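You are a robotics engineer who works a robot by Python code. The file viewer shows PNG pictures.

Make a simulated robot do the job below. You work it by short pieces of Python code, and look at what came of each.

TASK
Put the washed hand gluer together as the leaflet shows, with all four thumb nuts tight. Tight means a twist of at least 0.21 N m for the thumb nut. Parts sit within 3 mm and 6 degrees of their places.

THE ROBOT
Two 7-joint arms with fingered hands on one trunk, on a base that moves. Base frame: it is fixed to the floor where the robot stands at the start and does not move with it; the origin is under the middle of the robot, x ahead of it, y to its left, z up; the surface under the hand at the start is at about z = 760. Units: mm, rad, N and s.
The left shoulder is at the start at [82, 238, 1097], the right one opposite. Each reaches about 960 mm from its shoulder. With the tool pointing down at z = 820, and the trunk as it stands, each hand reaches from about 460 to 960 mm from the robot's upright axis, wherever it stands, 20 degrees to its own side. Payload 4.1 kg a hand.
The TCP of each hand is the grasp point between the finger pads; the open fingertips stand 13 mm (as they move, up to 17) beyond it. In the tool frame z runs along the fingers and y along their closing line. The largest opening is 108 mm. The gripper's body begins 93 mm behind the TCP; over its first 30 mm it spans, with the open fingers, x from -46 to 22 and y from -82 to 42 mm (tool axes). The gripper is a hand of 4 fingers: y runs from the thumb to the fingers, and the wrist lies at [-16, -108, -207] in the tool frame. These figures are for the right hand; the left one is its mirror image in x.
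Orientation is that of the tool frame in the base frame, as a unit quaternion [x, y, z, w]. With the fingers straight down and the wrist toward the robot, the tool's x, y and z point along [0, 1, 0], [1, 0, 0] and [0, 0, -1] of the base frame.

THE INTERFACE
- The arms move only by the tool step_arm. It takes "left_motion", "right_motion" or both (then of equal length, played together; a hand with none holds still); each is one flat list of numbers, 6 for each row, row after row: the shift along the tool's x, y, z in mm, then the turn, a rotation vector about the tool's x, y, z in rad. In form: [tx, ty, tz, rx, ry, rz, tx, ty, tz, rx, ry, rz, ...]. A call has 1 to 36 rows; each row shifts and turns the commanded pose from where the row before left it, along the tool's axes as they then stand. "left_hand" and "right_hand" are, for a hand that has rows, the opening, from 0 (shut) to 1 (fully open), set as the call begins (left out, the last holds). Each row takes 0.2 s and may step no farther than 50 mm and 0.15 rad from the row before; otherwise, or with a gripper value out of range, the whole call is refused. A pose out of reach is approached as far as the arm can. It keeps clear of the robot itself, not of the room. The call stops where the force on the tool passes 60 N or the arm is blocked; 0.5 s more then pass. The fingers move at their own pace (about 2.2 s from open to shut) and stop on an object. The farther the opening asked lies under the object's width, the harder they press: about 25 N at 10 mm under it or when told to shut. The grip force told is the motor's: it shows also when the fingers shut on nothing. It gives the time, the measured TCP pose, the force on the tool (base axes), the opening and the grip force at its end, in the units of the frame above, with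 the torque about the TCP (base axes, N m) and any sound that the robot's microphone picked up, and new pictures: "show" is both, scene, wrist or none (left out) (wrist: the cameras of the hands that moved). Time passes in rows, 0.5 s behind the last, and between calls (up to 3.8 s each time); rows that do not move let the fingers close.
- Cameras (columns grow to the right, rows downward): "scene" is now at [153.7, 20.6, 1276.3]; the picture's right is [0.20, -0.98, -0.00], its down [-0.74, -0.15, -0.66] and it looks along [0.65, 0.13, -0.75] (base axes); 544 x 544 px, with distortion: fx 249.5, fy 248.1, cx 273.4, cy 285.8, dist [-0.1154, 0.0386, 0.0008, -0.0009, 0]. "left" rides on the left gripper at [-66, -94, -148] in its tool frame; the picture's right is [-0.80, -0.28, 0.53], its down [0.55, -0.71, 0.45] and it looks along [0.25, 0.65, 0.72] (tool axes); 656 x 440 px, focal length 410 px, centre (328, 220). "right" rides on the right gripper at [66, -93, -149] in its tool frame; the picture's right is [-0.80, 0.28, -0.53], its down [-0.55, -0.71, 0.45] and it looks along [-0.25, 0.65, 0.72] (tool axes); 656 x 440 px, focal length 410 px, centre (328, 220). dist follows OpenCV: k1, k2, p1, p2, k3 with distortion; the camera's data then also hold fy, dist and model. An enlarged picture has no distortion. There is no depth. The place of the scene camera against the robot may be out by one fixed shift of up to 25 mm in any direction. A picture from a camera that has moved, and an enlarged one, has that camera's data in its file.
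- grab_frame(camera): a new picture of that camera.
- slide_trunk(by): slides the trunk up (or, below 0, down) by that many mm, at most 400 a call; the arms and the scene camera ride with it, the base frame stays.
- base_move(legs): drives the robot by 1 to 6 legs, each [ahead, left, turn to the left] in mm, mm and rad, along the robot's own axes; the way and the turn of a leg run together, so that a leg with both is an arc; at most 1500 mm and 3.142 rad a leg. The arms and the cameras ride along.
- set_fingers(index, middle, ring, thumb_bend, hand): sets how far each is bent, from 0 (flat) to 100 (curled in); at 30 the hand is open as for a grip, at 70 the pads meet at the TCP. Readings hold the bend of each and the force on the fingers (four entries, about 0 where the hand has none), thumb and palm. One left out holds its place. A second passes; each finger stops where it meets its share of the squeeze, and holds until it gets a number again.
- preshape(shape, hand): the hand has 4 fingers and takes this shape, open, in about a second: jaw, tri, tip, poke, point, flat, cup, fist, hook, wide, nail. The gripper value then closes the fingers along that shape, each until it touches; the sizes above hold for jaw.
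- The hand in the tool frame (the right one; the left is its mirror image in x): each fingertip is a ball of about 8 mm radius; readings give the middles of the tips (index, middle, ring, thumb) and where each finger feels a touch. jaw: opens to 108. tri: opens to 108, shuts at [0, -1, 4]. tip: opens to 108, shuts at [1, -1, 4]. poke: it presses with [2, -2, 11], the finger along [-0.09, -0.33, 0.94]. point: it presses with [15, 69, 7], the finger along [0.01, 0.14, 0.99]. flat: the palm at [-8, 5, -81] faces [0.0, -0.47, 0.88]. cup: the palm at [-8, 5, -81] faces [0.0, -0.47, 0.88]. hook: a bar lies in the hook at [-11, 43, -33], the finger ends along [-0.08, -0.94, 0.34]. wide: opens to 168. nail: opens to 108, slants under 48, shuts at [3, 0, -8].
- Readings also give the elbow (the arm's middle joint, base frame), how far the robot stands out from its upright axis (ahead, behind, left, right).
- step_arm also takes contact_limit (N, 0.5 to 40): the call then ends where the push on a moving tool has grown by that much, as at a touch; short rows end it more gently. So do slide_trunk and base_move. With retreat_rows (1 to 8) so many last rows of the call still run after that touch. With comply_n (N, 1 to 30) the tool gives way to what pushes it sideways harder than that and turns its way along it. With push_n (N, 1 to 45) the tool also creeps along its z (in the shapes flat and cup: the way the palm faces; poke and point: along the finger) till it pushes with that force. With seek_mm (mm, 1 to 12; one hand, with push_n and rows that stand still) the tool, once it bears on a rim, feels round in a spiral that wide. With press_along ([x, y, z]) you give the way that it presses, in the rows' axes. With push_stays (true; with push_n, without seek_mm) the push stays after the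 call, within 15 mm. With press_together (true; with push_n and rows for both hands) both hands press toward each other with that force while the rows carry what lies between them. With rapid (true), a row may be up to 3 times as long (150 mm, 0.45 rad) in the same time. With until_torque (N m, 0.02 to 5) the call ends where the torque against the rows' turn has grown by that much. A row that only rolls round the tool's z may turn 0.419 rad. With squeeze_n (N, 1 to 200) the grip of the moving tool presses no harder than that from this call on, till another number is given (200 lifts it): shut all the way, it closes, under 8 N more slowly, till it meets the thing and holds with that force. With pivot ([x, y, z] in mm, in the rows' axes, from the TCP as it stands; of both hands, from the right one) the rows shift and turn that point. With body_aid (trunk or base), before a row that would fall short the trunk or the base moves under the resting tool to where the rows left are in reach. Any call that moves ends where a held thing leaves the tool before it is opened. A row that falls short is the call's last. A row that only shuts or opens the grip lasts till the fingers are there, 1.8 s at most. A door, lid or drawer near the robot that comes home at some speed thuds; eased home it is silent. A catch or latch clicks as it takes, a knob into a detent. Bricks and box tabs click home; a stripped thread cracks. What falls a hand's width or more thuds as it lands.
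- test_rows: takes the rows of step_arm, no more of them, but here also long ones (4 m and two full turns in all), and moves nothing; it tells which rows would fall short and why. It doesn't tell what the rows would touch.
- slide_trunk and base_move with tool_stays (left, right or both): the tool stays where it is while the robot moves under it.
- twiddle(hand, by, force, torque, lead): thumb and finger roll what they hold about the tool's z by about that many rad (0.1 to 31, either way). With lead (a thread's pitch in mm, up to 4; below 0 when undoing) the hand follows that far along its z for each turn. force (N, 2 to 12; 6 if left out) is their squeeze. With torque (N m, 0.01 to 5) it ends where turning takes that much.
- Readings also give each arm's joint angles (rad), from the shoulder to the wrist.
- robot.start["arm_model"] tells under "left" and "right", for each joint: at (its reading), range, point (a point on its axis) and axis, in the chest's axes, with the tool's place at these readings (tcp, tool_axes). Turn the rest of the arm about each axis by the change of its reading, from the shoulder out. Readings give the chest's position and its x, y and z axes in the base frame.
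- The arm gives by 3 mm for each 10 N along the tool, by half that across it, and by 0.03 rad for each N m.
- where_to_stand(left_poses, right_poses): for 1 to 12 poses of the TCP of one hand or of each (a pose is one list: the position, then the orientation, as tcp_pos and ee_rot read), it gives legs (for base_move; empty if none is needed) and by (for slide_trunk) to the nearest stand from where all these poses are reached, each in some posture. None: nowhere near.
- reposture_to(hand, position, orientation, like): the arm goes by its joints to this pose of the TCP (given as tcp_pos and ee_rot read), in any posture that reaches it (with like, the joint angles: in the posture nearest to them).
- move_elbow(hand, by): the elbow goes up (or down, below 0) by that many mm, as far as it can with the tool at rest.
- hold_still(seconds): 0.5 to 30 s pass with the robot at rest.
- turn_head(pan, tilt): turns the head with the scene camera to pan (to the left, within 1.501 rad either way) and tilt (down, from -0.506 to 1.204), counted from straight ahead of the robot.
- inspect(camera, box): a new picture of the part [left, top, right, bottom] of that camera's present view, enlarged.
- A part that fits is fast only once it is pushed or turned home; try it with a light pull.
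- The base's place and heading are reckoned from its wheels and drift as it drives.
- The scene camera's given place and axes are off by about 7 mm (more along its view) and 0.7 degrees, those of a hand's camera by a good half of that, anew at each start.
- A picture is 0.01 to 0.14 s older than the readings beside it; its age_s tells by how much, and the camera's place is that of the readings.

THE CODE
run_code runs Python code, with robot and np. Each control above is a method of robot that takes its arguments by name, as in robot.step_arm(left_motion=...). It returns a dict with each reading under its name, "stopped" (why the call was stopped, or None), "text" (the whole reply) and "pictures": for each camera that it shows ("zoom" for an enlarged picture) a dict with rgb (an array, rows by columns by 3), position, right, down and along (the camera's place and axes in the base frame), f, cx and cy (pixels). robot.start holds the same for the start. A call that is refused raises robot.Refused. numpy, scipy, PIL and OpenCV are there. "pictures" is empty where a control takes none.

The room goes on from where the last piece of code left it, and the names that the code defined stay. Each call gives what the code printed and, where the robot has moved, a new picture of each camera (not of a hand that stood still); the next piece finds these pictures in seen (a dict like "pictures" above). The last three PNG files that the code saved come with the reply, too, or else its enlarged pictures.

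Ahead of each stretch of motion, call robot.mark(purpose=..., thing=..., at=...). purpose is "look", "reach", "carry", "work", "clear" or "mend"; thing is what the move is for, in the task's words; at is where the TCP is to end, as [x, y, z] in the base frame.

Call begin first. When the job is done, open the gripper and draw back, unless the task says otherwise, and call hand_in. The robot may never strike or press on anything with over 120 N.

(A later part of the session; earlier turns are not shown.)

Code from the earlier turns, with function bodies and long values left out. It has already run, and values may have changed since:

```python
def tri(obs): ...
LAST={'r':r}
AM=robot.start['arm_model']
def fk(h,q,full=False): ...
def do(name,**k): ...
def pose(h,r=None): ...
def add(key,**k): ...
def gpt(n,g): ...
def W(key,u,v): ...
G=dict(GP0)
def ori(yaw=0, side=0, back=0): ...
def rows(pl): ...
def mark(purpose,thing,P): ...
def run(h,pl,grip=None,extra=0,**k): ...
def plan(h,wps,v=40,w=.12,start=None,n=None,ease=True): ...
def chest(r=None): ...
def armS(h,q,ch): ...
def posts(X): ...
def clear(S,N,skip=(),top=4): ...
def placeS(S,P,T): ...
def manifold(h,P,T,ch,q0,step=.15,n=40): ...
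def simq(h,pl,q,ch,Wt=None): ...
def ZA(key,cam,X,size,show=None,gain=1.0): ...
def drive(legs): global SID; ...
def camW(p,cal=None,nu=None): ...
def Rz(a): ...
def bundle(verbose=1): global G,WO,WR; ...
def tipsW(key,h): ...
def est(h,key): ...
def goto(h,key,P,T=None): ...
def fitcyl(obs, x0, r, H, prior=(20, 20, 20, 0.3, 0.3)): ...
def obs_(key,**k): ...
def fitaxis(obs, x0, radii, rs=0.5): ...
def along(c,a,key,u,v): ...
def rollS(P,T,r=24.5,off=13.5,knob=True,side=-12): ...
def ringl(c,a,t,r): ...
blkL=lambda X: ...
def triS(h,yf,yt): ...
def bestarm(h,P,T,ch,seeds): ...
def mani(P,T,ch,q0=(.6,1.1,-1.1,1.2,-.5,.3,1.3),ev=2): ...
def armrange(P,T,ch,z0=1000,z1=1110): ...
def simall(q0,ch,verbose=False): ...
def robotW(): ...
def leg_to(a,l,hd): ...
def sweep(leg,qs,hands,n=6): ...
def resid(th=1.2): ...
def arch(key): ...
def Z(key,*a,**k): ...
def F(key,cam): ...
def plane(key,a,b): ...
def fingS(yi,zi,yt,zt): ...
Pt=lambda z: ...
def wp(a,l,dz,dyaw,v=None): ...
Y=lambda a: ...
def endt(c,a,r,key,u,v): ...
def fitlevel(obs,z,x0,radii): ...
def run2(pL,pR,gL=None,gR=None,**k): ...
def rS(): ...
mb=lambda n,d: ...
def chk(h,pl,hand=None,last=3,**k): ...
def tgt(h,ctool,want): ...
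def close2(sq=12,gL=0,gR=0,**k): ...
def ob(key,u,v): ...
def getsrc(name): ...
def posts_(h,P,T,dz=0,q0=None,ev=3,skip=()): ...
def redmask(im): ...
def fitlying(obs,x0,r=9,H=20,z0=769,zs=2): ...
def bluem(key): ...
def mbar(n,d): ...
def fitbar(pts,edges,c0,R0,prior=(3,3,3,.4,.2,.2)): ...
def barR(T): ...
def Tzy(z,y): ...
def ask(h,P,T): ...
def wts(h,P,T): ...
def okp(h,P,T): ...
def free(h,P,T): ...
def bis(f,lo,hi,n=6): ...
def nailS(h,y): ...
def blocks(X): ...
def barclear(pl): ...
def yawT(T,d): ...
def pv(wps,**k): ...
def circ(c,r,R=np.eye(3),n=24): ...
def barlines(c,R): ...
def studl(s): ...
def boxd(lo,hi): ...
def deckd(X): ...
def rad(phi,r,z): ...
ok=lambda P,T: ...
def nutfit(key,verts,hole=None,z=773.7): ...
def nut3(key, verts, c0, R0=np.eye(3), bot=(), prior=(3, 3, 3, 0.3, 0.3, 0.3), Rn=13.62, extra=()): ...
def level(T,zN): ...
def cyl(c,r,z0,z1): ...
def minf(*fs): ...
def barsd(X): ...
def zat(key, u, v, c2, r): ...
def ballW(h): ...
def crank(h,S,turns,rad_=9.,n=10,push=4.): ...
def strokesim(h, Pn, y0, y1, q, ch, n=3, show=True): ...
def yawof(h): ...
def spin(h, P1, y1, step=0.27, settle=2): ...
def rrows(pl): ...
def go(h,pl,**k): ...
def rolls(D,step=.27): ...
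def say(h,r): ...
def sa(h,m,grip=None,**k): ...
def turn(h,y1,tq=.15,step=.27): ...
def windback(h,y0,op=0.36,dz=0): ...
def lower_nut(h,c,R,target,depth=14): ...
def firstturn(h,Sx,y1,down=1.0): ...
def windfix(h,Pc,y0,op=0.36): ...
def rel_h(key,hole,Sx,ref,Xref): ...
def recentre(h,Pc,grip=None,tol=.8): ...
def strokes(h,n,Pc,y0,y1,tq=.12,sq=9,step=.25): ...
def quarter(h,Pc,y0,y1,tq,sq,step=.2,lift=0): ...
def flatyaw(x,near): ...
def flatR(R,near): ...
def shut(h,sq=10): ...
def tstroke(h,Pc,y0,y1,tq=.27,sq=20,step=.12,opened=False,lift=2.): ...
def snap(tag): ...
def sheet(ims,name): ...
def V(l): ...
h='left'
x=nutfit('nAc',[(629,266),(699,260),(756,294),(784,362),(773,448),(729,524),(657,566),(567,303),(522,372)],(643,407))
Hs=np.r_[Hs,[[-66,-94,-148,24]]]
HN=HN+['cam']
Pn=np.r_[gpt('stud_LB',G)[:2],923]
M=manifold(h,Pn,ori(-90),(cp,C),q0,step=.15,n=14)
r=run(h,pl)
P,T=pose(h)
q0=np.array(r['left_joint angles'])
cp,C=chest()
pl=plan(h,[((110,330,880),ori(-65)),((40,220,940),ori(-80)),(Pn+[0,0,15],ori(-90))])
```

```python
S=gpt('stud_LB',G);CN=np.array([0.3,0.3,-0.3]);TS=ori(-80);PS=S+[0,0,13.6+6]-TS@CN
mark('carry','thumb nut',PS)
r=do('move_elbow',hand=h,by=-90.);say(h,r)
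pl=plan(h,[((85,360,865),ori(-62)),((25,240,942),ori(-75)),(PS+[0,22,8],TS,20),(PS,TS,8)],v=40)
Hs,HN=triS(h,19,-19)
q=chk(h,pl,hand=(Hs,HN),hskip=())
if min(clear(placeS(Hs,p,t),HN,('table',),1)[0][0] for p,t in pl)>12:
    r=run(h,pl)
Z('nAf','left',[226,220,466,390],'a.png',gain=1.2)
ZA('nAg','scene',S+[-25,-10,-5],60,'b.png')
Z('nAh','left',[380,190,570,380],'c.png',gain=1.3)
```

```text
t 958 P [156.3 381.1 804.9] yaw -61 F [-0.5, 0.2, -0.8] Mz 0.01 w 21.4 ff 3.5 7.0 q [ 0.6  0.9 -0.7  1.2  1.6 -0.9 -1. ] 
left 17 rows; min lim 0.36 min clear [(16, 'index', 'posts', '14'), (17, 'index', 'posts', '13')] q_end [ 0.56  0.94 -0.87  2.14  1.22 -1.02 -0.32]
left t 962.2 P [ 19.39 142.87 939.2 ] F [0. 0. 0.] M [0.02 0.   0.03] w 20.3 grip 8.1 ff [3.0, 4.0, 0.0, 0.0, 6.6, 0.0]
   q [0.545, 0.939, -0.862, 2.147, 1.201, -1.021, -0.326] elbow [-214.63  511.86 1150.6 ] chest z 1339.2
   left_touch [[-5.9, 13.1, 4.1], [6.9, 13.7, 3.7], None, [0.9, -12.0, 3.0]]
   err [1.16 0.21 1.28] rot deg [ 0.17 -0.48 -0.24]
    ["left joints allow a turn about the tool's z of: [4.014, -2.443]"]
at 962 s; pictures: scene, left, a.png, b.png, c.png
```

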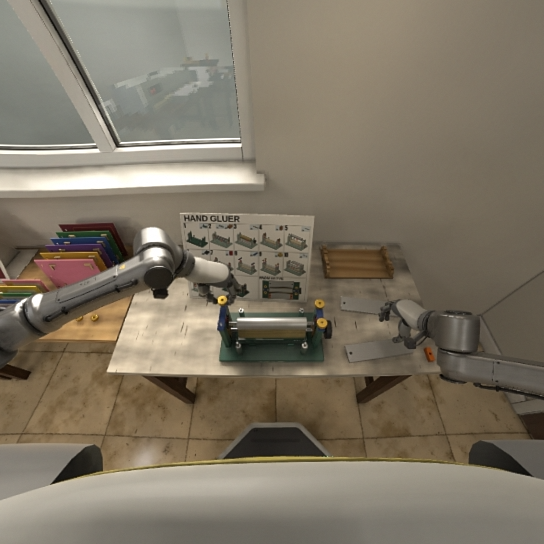

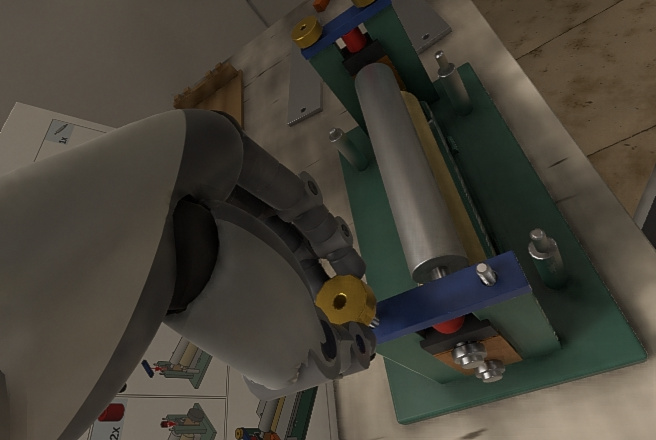

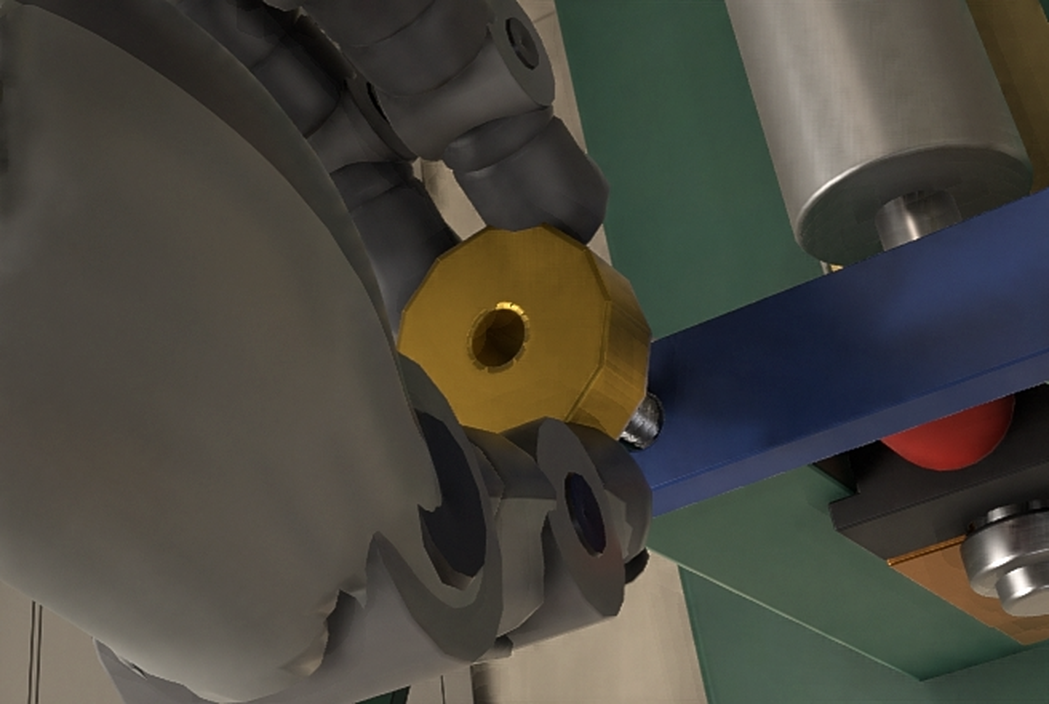

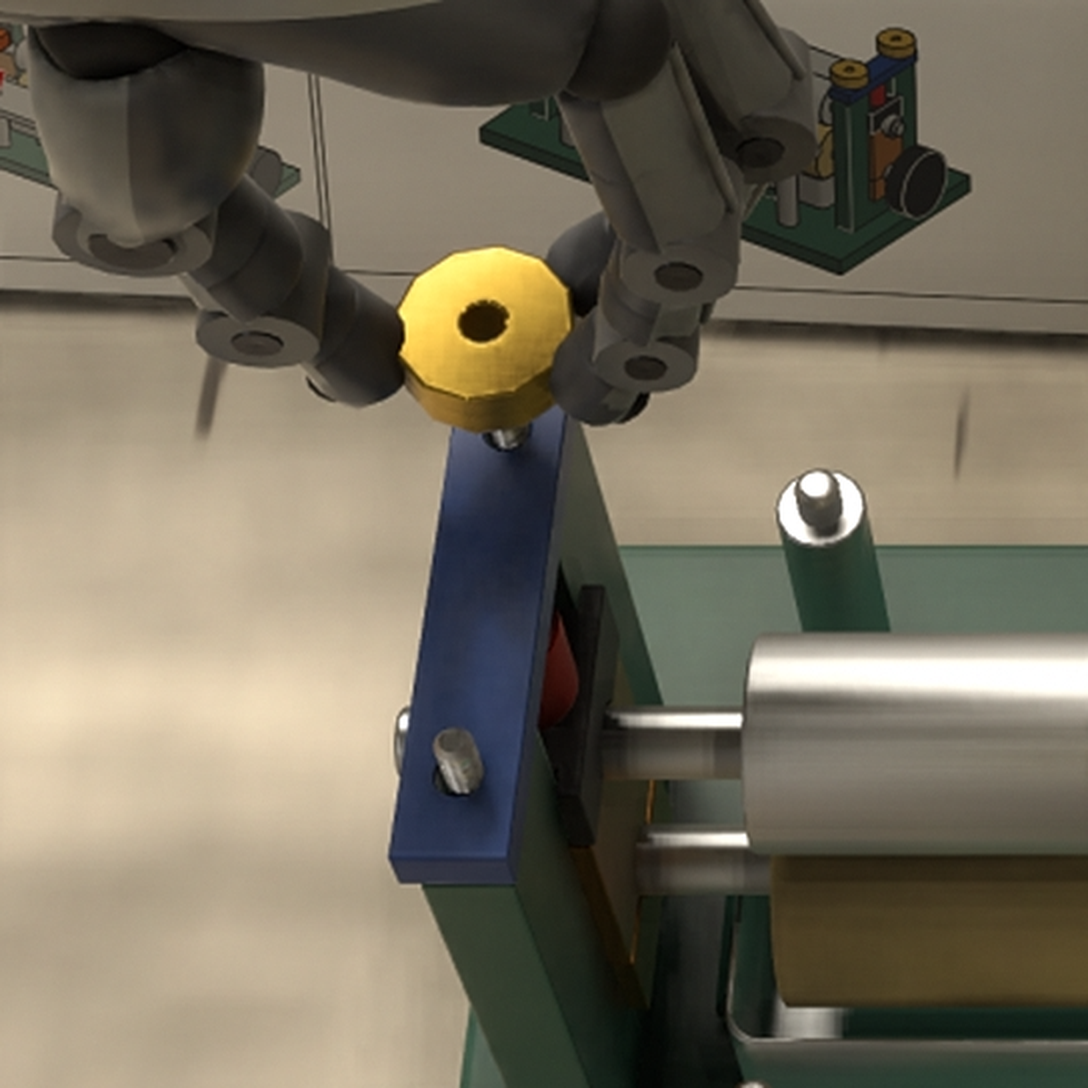

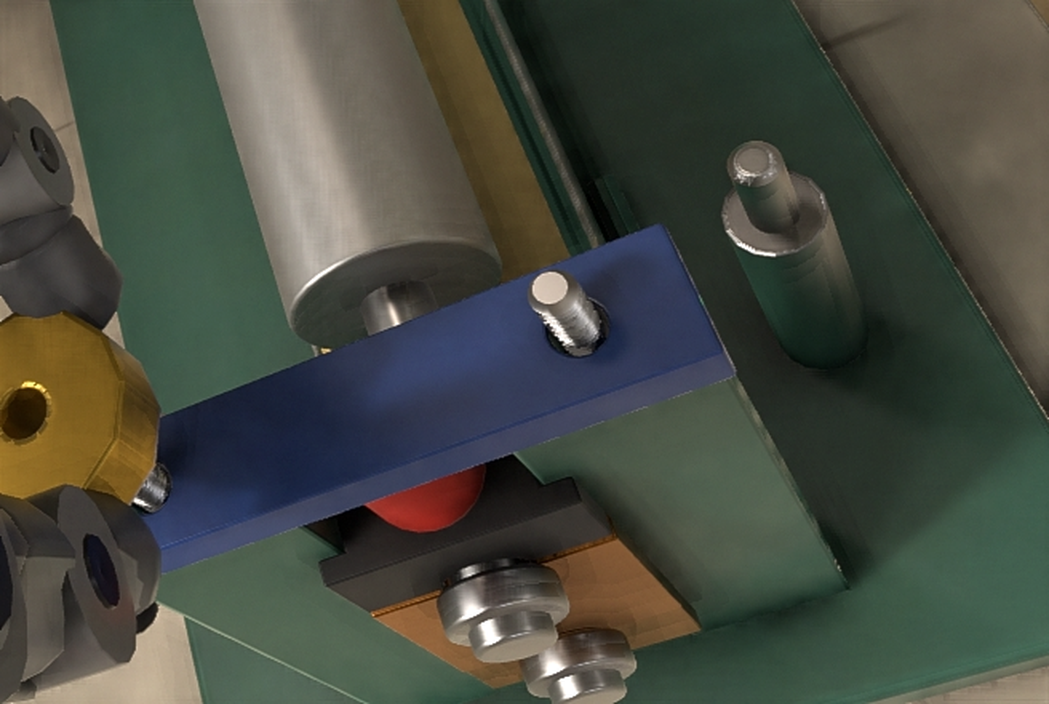

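```python
add('nAh',stud_LF=(549,288),pin_LF=(753,161),pfoot_LFo=(848,588));add('nAg',stud_LF=(455,742),pin_LB=(817,485))
bundle(0);S=gpt('stud_LB',G);SF=gpt('stud_LF',G)
P,T=pose(h)
print('LF tri',tri([W('nAh',549,288),W('nAg',455,742)]),SF)
print('bar corners',tri([W('nAh',662,225),W('nAg',508,857)]),tri([W('nAh',724,350),W('nAg',390,857)]))
c,R=nut3('nAf',[(489,227),(544,226),(588,247),(609,300),(602,363),(567,415),(438,259),(404,312)],P+T@CN,bot=[(651,336),(646,394)],extra=[('nAf',498,337,2),('nAg',485,320,2),('nAg',498,248,0),('nAg',453,253,0),('nAg',417,278,0),('nAg',541,262,0),('nAg',568,292,0),('nAg',513,391,0),('nAg',466,397,0),('nAg',424,382,0)])
print('stud',S,'hub',c-13.5*R[:,2],'in tool',T.T@(c-P))
print('hole tri',tri([W('nAf',498,337),W('nAg',485,320)]))
```

```text
LF tri (array([-41.39, 142.74, 918.18]), [0.12675913610066597, 0.1267591361006986]) [-41.44 143.01 918.63]
bar corners (array([-55.32, 135.26, 907.46]), [0.14695664216798907, 0.1469566421680242]) (array([-55.31, 152.81, 907.77]), [0.15470914734168817, 0.15470914734170468])
nut top [ 19.68 141.89 938.54] tilt [ 2.9 -0.9] vertex ang 25.9 sd [0.04 0.03 0.06] [0.3 0.2 0.1] rms 1.8
stud [ 18.59 142.41 918.63] hub [ 19.88 142.59 925.06] in tool [0.11 1.02 0.66]
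hole tri (array([ 20.11, 141.75, 938.15]), [0.024630518050126282, 0.024630518050230157])
at 962 s; pictures: none, as the robot has not moved
```

```python
r=lower_nut(h,c+[0.2,0,0],R,[18.6,142.2])
print(r['left_fingertips'])
Z('nAf','left',[226,220,466,390],'a.png',gain=1.2)
ZA('nAg','scene',S+[-25,-10,-5],60,'b.png')
```

```text
STOPPED: stopped in row 11 (left hand): the force on the tool changed by as much as was asked; the commanded pose now lies on the row's line, as far along as the tool got
left t 964.9 P [ 18.1  144.88 926.5 ] F [-0.08  0.8   0.4 ] M [ 0.02  0.01 -0.03] w 20.1 grip 7.7 ff [2.8, 3.8, 0.1, 0.0, 7.4, 0.0]
   q [0.52, 0.935, -0.855, 2.112, 1.248, -0.977, -0.384] elbow [-220.96  513.41 1143.5 ] chest z 1339.1
   left_touch [[-5.8, 12.3, 3.4], [7.6, 13.5, 4.3], None, [1.5, -12.5, 3.0]]
   err [0.01 1.78 2.77] rot deg [-0.03  0.28  0.24]
    ["left joints allow a turn about the tool's z of: [4.014, -2.443]", "stopped in row 11 (left hand): the force on the tool changed by as much as was asked; the commanded pose now lies on the row's line, as far along as the tool got"]
[[-9.5, 17.1, 4.0], [10.1, 18.2, 4.0], [27.0, -5.2, -70.7], [1.1, -19.9, 3.0]]
at 965 s; pictures: scene, left, a.png, b.png
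```

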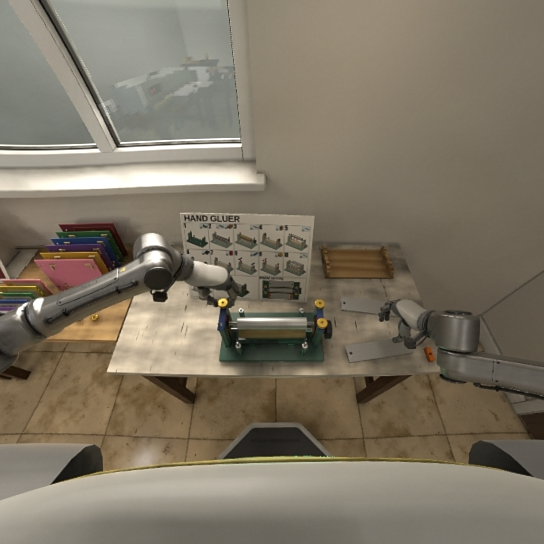

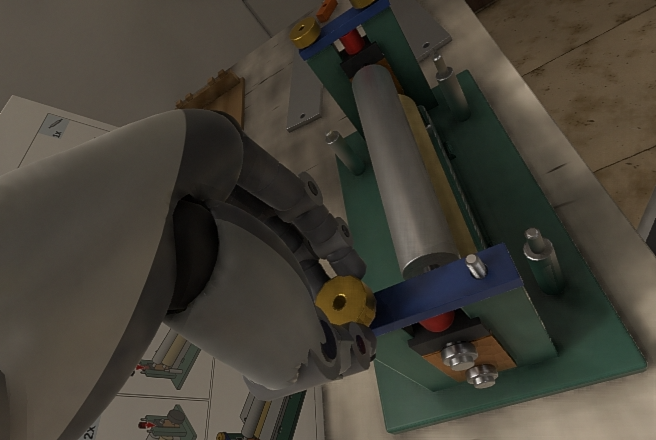

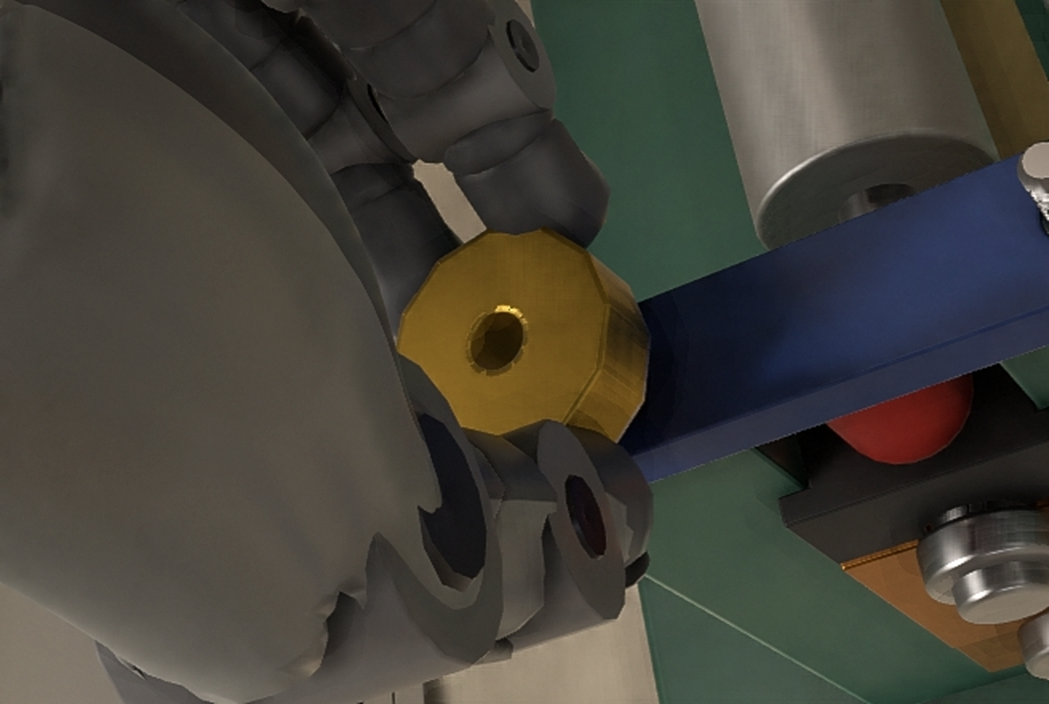

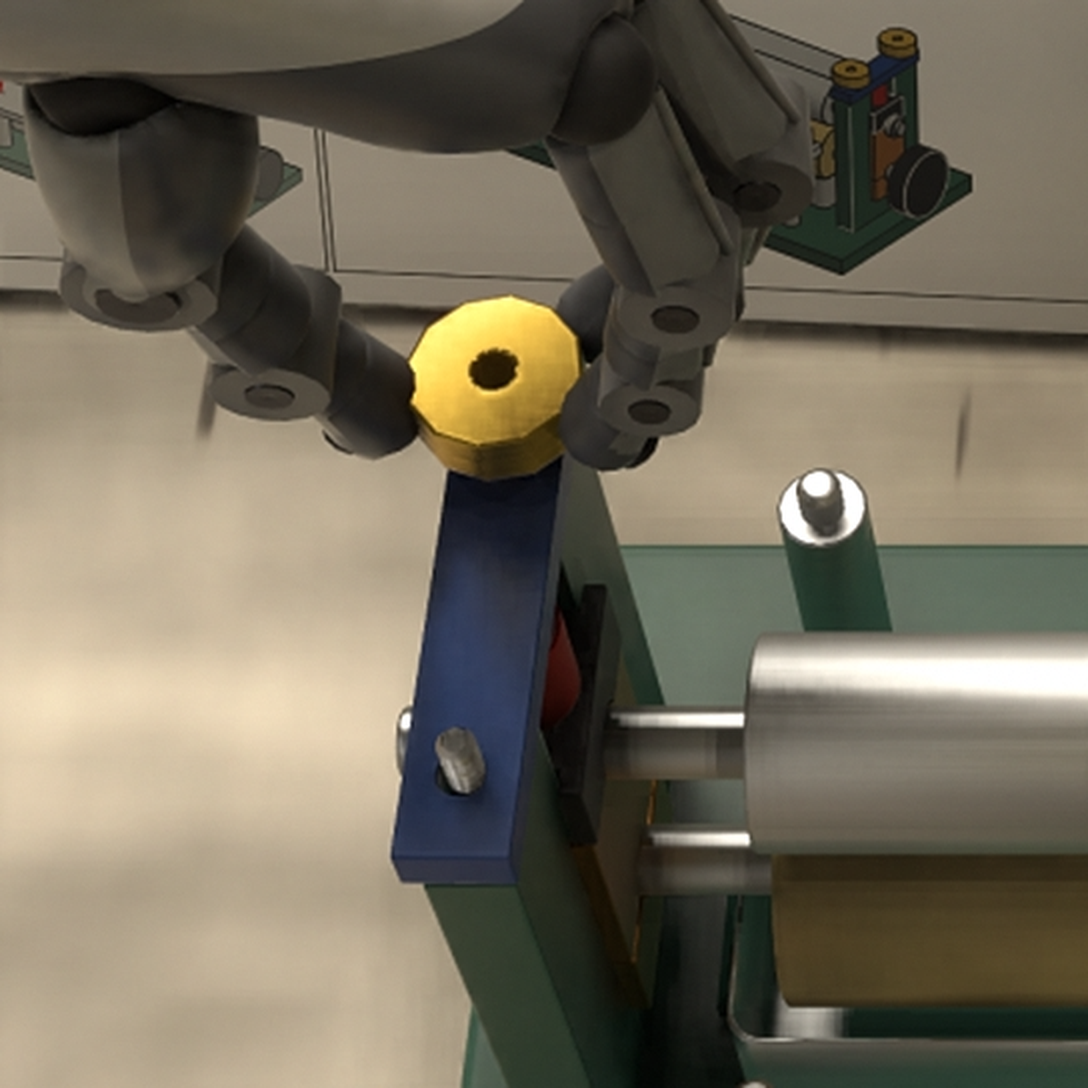

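```python
print('top',tri([W('nAf',497,340),W('nAg',494,369)]))
mark('work','thumb nut',np.r_[S[:2],924])
r=firstturn(h,[18.5,142.5],-200)
Pc=np.r_[[18.6,142.4],924.0]
print(robot.test_rows(left_motion=rolls(-np.radians(210),.24))['text'].split('\n')[0])
Q=strokesim(h,Pc,-200,10,np.array(r['left_joint angles']),chest(),n=4)
Z('nAf','left',[226,220,466,390],'a.png',gain=1.2)
```

```text
top (array([ 17.71, 141.68, 927.86]), [0.39895656200575436, 0.39895656200568524])
  t 969 P [ 20.  142.3 925.3] yaw -200 F [-1.0, 2.9, 0.8] Mz 0.01 w 21.6 ff 4.1 7.1 q [ 1.2  0.6 -1.4  1.7  1.8 -1.7 -2.2] 
every row is in reach
lim [1.51 1.04 0.56 0.25 0.72 0.26 0.73] min|q6| 0.29 step 0.93 (138, 'wrist', 'leaflet')
    [ 1.38  0.65 -1.7   1.71  1.96 -1.49 -2.27] [ 0.58  0.78 -1.25  2.24  0.13 -1.63  1.63]
at 969 s; pictures: scene, left, a.png
```

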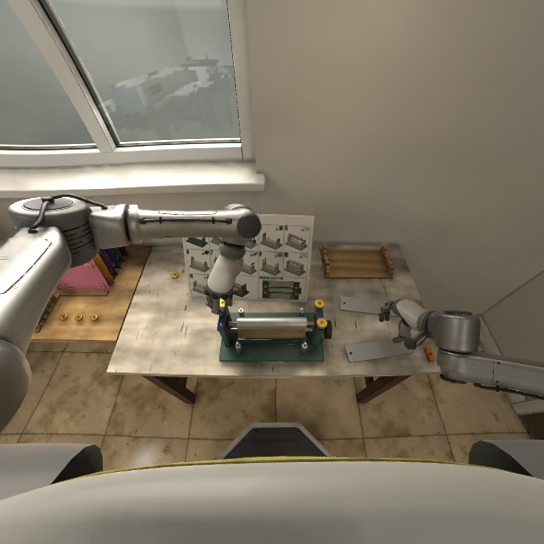

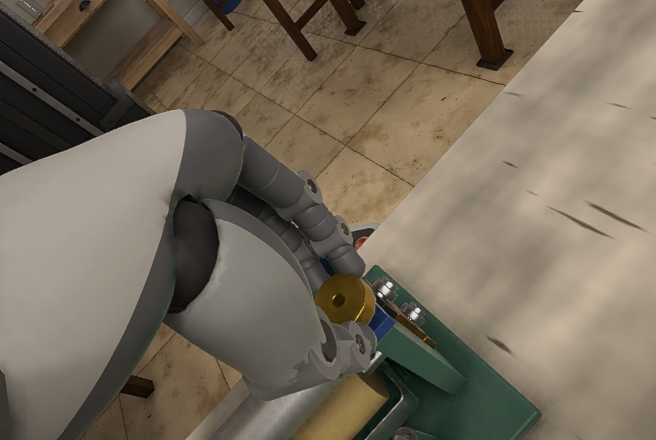

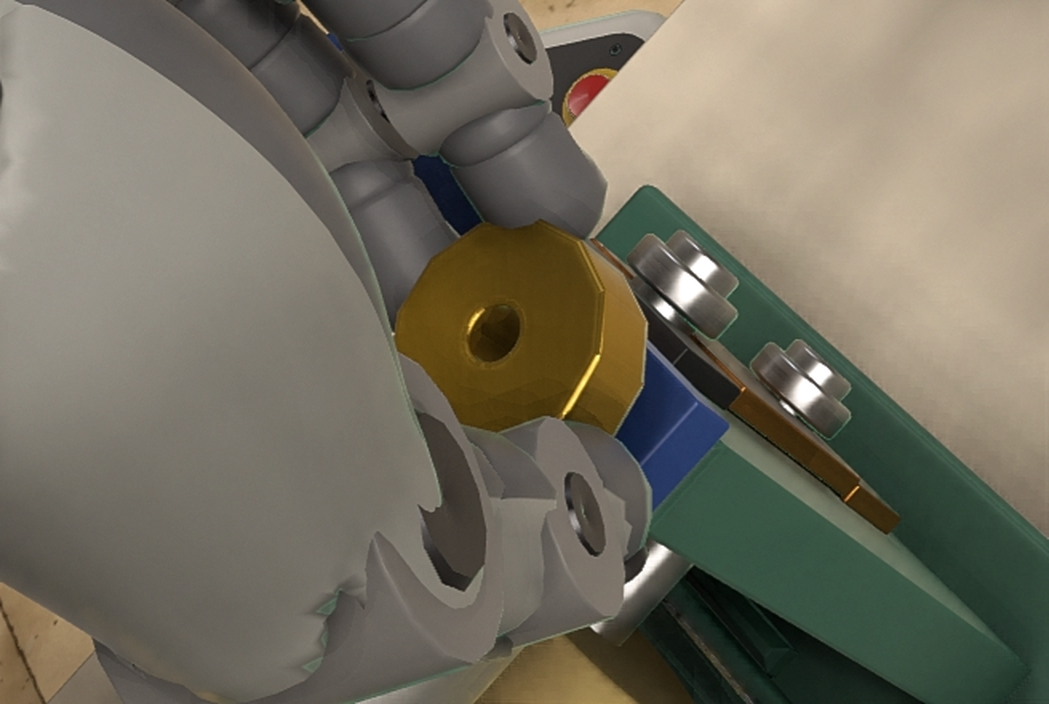

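```python
def rundown(h,Sx,top,n,y0,y1,tq=.16,sq=10):
    for k in range(n):
        Pc=np.r_[Sx[:2],max(922.6,top-.8)];P,T=pose(h);y=yawof(h)
        r=sa(h,[0.]*12+rows([(P,T),(Pc+[0,0,2.],ori(y))])+rolls(-np.radians(y0-y),.26),grip=.37,until_torque=.4)
        if r['stopped'] or abs(yawof(h)-y0)>4 or max(r[h+'_finger forces'])>2:print('windback trouble');return top
        recentre(h,Pc,0.31,.6)
        r=shut(h,sq)
        if r[h+'_width']<16:print('grip trouble');return top
        r=turn(h,y1,tq=tq,step=.24);top-=(y0-yawof(h))/360
        print('   top',round(top,2),[t and t[2] for t in r.get(h+'_touch',[])])
        if r['stopped'] or abs(yawof(h)-y1)>4 or r[h+'_width']<16 or r[h+'_moment'][2]>.1:return top
    return top
top=rundown(h,S,925.3,4,10,-200)
Z('nAf','left',[226,220,466,390],'a.png',gain=1.2)
```

```text
t 975 P [ 19.4 142.1 925.7] yaw 11 F [0.2, 0.2, 0.1] Mz 0.0 w 40.3 ff 0.0 0.0 q [ 0.4  0.6 -1.   2.2 -0.  -1.7  1.3] 
  t 977 P [ 18.7 141.2 923.5] yaw 10 F [0.2, 0.1, 0.3] Mz 0.02 w 21.4 ff 3.4 6.2 q [ 0.4  0.6 -1.   2.2 -0.  -1.7  1.3] 
  t 981 P [ 19.1 142.7 922.9] yaw -200 F [-0.5, 1.4, -0.4] Mz 0.03 w 20.1 ff 5.7 8.2 q [ 1.2  0.7 -1.5  1.7  1.8 -1.7 -2.2] 
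   top 924.72 [5.0, 4.3, None, 2.9]
  t 986 P [ 17.7 141.2 927. ] yaw 10 F [-0.7, 1.1, 0.3] Mz 0.0 w 41.3 ff 0.1 0.0 q [ 0.4  0.6 -1.   2.2  0.  -1.7  1.4] 
  t 989 P [ 18.8 142.9 923.2] yaw 10 F [-1.7, -1.2, 0.4] Mz 0.0 w 18.5 ff 3.8 10.1 q [ 0.4  0.6 -1.   2.2  0.  -1.7  1.4] 
  t 992 P [ 19.1 144.2 923.7] yaw -199 F [0.3, 3.0, 0.0] Mz 0.01 w 17.4 ff 5.7 10.6 q [ 1.2  0.7 -1.5  1.7  1.9 -1.6 -2.2] 
   top 924.14 [5.5, 3.4, None, 2.7]
  t 998 P [ 20.3 139.1 924.2] yaw 9 F [-0.2, 0.7, 0.5] Mz -0.01 w 37.0 ff 0.0 0.0 q [ 0.4  0.7 -1.1  2.2  0.1 -1.7  1.4] 
  t 1000 P [ 16.9 144.1 924.3] yaw 9 F [-0.3, 0.0, 0.7] Mz -0.02 w 20.0 ff 4.0 6.3 q [ 0.4  0.7 -1.1  2.2  0.  -1.7  1.4] 
  t 1004 P [ 17.  143.6 923.9] yaw -200 F [5.2, 1.0, -0.1] Mz 0.03 w 18.9 ff 4.0 10.4 q [ 1.3  0.7 -1.6  1.7  1.9 -1.6 -2.2] 
   top 923.55 [3.4, 3.1, None, 3.3]
  t 1010 P [ 18.4 142.8 926. ] yaw 10 F [-0.4, 0.7, -0.5] Mz -0.01 w 40.1 ff 0.0 0.0 q [ 0.5  0.7 -1.1  2.2  0.1 -1.7  1.5] 
  t 1012 P [ 18.9 142.2 923.1] yaw 10 F [-1.6, -1.9, -1.0] Mz 0.01 w 18.0 ff 4.1 11.2 q [ 0.5  0.7 -1.1  2.2  0.1 -1.7  1.5] 
  t 1016 P [ 19.5 143.5 921.5] yaw -200 F [0.1, 3.7, 0.0] Mz 0.05 w 18.1 ff 5.5 10.4 q [ 1.3  0.7 -1.6  1.7  1.9 -1.6 -2.2] 
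   top 922.97 [4.3, 4.3, None, 3.1]
at 1016 s; pictures: scene, left, a.png
```

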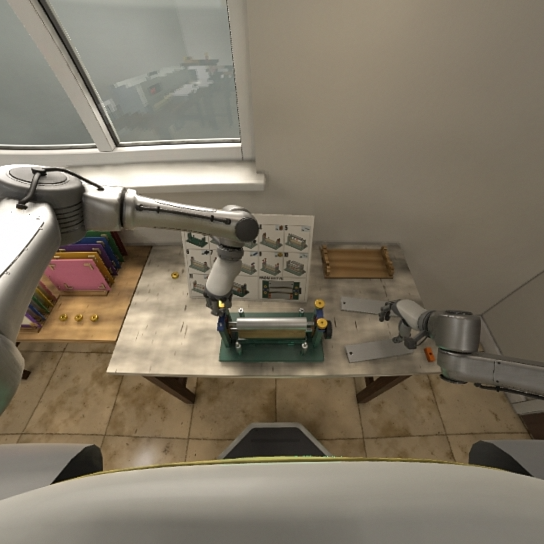

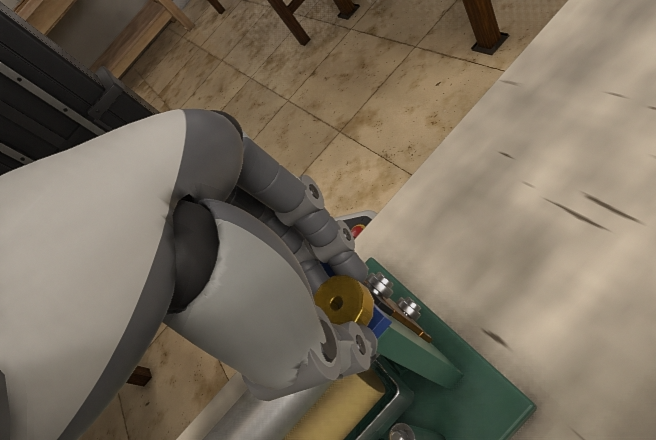

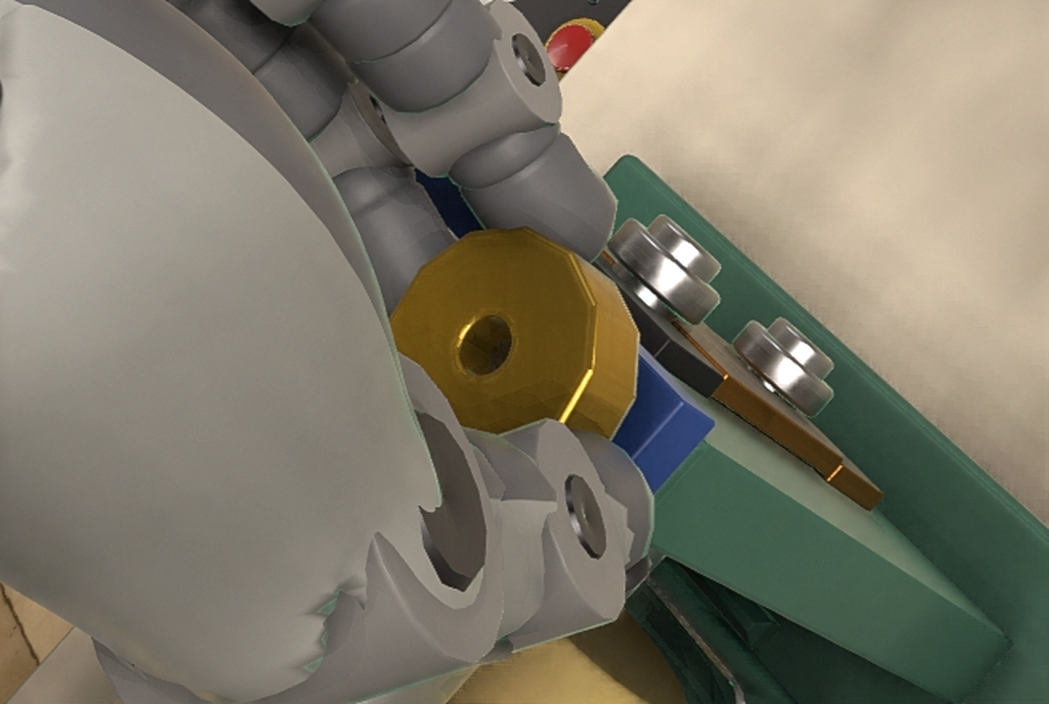

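```python
top=rundown(h,S,top,4,10,-200)
Z('nAf','left',[226,220,466,390],'a.png',gain=1.2)
```

```text
STOPPED: stopped in row 14 (left hand): the torque grew by the amount asked; the commanded pose is now the measured one
  t 1021 P [ 18.3 139.9 924. ] yaw -79 F [0.6, 0.4, -0.1] Mz 0.0 w 40.4 ff 0.0 0.0 q [ 1.1  1.1 -1.7  2.1  1.1 -0.4  0. ] ['stopped in row 14 (left hand): the torque grew by the amount asked; the commanded pose is now the measured one']
windback trouble
at 1021 s; pictures: scene, left, a.png
```

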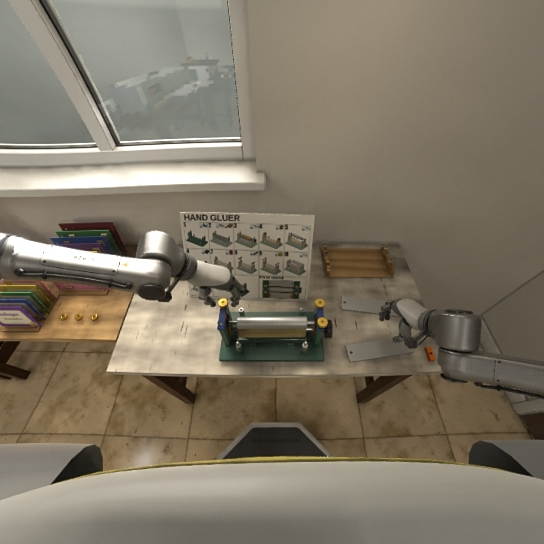

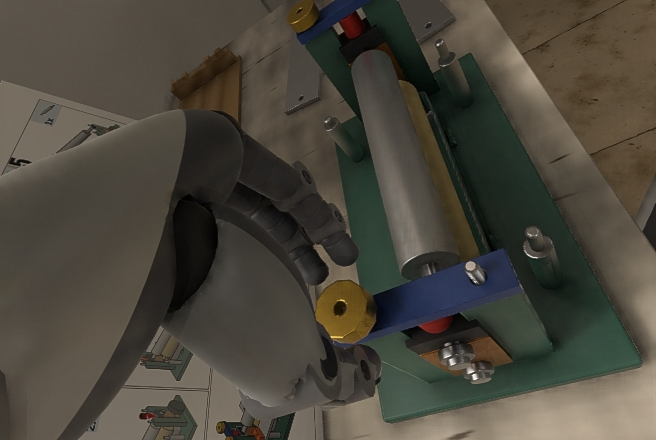

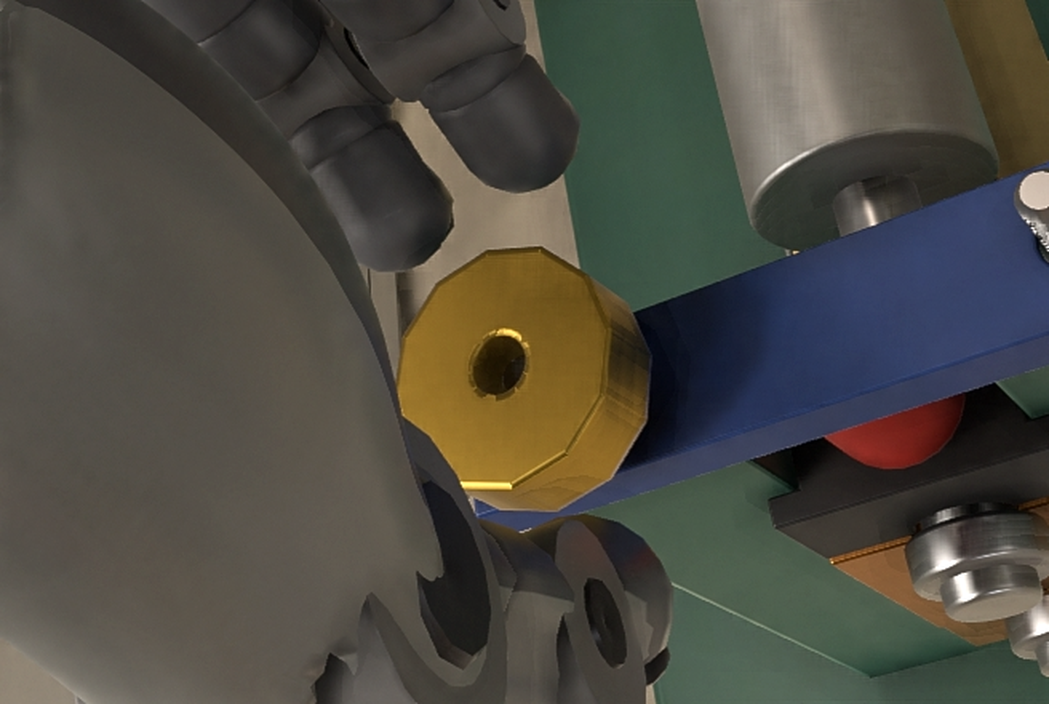

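```python
for n in ['rundown','tstroke','turn','recentre','windback','shut','sa','rolls','yawof','firstturn','lower_nut','nutfit','flatyaw','say']:
    try: print(getsrc(n))
    except Exception as e: print(n,'ERR',e)
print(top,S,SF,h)
```

```text
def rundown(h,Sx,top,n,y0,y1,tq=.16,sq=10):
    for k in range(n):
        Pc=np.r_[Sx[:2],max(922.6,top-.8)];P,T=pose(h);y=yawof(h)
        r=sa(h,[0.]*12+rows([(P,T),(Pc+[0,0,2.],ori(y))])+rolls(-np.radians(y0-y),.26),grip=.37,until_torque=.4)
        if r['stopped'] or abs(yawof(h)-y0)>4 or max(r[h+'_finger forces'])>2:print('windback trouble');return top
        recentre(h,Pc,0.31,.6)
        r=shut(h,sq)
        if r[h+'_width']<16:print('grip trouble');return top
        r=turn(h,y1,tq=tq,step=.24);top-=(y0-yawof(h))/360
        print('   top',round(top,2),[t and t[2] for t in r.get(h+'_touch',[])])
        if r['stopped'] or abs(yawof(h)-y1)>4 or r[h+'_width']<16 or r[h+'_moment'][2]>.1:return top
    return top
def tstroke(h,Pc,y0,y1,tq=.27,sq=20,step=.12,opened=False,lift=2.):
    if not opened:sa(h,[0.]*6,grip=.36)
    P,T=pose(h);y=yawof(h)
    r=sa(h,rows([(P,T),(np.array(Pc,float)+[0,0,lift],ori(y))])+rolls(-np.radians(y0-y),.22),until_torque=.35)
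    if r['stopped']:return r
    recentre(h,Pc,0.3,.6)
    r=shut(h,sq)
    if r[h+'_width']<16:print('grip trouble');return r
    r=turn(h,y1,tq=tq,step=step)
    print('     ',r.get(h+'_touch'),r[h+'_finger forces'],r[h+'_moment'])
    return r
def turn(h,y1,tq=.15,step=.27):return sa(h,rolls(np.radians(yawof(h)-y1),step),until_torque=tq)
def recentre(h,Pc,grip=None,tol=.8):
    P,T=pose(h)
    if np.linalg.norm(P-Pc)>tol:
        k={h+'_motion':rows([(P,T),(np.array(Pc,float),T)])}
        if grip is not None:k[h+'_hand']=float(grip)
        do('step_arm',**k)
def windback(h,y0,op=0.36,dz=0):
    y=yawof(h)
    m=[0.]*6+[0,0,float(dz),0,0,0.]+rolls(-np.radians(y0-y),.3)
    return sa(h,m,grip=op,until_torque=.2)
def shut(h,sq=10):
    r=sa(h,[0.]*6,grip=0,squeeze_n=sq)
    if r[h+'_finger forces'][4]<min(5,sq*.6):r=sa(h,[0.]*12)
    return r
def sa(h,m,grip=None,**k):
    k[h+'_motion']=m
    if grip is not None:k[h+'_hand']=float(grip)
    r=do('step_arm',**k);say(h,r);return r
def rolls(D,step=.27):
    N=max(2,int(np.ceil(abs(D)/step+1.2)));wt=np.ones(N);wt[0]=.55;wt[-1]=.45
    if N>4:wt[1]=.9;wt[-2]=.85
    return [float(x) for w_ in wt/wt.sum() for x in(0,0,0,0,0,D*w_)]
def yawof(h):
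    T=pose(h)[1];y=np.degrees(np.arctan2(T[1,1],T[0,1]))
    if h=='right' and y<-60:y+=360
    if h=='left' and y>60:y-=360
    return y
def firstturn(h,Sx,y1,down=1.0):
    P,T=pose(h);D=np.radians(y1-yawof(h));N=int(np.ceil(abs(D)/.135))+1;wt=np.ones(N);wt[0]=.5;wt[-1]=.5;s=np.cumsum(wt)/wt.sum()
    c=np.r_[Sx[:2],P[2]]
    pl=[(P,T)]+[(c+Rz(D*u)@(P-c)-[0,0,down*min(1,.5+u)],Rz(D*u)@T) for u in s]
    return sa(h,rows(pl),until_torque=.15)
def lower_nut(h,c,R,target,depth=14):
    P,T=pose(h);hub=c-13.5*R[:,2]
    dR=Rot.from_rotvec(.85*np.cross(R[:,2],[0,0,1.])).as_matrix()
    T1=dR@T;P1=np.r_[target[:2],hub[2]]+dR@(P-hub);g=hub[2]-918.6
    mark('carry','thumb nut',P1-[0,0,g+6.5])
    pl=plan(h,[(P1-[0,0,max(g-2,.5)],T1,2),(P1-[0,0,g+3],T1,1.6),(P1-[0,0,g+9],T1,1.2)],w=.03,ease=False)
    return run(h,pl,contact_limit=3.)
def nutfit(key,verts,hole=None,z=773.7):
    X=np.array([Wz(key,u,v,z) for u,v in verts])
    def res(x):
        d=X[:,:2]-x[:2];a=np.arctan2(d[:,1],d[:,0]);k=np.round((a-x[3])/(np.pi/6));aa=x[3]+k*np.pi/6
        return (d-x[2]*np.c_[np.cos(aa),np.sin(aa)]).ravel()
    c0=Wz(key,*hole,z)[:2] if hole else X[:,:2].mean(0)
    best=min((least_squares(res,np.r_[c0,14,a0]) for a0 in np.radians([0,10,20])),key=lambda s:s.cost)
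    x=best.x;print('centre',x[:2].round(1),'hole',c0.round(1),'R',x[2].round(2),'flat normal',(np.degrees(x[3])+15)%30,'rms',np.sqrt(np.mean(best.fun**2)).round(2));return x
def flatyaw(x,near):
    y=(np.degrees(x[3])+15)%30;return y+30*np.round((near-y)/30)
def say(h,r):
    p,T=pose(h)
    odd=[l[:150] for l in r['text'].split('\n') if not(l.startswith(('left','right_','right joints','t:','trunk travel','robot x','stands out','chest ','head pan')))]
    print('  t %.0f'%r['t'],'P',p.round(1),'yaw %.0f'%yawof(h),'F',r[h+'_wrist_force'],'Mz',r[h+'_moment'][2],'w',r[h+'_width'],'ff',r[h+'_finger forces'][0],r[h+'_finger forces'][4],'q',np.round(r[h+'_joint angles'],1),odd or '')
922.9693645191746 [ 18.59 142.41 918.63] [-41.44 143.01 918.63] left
at 1021 s; pictures: none, as the robot has not moved
```

```python
print(getsrc('strokesim'));print(getsrc('simq'));print(getsrc('manifold'))
r=LAST['r'];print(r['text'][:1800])
```

```text
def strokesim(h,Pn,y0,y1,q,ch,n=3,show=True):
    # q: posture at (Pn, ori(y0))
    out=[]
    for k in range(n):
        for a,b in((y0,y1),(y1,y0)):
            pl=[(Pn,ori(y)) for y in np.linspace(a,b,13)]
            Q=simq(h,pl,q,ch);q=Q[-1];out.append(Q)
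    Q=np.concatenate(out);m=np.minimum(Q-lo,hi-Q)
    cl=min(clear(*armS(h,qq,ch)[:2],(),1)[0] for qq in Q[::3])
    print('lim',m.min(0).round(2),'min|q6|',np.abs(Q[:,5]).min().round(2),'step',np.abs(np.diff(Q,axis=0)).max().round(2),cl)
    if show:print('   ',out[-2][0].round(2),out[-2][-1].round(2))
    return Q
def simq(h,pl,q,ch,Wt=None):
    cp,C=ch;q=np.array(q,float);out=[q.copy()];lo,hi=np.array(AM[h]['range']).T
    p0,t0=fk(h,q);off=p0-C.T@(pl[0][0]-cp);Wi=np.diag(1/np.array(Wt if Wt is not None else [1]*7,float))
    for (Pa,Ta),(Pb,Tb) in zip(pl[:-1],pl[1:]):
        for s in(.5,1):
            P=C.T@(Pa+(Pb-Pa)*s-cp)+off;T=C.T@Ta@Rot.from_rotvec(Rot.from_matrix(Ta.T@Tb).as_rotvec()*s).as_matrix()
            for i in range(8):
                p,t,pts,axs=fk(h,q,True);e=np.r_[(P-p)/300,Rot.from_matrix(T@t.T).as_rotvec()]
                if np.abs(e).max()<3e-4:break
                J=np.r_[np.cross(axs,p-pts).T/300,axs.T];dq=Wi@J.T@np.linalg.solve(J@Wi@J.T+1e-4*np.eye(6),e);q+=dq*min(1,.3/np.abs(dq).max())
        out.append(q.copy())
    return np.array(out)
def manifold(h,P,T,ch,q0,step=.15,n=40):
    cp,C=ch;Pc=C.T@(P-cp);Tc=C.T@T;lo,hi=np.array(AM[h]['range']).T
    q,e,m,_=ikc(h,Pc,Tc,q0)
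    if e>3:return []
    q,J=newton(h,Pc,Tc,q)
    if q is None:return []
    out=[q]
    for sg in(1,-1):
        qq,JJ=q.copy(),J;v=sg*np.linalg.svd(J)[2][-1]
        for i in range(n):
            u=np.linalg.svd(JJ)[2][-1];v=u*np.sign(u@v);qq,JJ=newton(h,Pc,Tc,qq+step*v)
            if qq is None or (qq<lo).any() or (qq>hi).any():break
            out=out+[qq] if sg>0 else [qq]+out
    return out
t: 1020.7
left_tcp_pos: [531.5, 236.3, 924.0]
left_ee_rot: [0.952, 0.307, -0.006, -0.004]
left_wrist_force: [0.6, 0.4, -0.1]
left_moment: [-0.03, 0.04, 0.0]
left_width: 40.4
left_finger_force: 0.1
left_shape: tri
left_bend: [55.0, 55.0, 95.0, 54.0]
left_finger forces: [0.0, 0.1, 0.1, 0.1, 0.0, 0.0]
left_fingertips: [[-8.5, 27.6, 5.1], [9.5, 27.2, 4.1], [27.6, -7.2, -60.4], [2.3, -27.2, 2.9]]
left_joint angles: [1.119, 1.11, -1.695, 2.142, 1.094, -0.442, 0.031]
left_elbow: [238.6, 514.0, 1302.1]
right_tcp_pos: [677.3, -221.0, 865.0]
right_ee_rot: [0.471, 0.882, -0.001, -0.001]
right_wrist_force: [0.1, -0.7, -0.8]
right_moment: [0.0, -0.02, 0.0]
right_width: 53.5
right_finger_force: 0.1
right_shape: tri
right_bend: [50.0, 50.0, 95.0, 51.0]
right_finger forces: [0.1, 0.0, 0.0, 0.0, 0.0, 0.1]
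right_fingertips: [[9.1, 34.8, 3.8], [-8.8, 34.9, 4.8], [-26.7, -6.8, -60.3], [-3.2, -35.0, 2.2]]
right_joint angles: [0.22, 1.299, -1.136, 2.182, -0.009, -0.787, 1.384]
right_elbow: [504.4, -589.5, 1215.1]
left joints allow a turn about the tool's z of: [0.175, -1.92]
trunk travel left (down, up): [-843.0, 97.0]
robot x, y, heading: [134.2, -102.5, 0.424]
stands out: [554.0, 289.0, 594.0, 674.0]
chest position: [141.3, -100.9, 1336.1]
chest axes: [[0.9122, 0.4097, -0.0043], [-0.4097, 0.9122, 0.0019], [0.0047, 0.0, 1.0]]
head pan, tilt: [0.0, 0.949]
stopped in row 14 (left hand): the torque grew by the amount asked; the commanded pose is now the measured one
at 1021 s; pictures: none, as the robot has not moved
```

```python
print(getsrc('chest'));print(getsrc('armS')[:900])
h='left';P,T=pose(h);ch=chest();q=np.array(LAST['r']['left_joint angles'])
lo,hi=np.array(AM[h]['range']).T;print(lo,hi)
M=manifold(h,P,T,ch,q,step=.2,n=8)
for qq in M:
    pts=fk(h,qq,True)[2];el=ch[0]+ch[1]@pts[3]
    print(qq.round(2),el.round(0))
```

```text
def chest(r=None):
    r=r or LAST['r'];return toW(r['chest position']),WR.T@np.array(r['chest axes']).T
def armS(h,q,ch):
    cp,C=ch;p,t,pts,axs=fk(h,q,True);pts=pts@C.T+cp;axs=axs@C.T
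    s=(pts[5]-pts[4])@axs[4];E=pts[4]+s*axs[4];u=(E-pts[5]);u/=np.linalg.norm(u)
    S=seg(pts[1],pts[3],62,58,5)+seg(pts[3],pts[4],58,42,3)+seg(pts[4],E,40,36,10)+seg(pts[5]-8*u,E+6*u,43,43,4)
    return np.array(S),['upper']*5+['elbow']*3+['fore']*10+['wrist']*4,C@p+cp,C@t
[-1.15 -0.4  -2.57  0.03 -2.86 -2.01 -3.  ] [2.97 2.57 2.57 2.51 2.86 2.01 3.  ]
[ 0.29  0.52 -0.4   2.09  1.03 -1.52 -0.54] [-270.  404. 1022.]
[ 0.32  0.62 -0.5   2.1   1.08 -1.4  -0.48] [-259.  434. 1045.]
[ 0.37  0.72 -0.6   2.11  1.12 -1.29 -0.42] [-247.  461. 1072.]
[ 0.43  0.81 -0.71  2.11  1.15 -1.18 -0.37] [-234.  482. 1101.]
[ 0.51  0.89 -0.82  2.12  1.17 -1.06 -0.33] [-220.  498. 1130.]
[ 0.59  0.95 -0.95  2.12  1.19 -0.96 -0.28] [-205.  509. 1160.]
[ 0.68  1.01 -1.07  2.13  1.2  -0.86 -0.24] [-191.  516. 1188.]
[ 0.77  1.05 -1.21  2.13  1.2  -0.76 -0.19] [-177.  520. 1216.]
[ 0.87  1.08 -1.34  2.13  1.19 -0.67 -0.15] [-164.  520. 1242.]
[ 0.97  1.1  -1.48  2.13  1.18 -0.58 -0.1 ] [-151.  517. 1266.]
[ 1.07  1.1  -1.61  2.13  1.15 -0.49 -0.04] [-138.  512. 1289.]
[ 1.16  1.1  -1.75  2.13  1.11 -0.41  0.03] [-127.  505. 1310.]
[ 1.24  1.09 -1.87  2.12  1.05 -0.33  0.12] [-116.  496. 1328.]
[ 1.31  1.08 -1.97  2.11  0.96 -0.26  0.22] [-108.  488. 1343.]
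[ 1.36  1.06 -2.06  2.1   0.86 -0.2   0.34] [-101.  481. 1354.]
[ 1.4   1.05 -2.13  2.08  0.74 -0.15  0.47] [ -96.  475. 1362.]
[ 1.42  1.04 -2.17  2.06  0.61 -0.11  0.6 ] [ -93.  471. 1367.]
at 1021 s; pictures: none, as the robot has not moved
```

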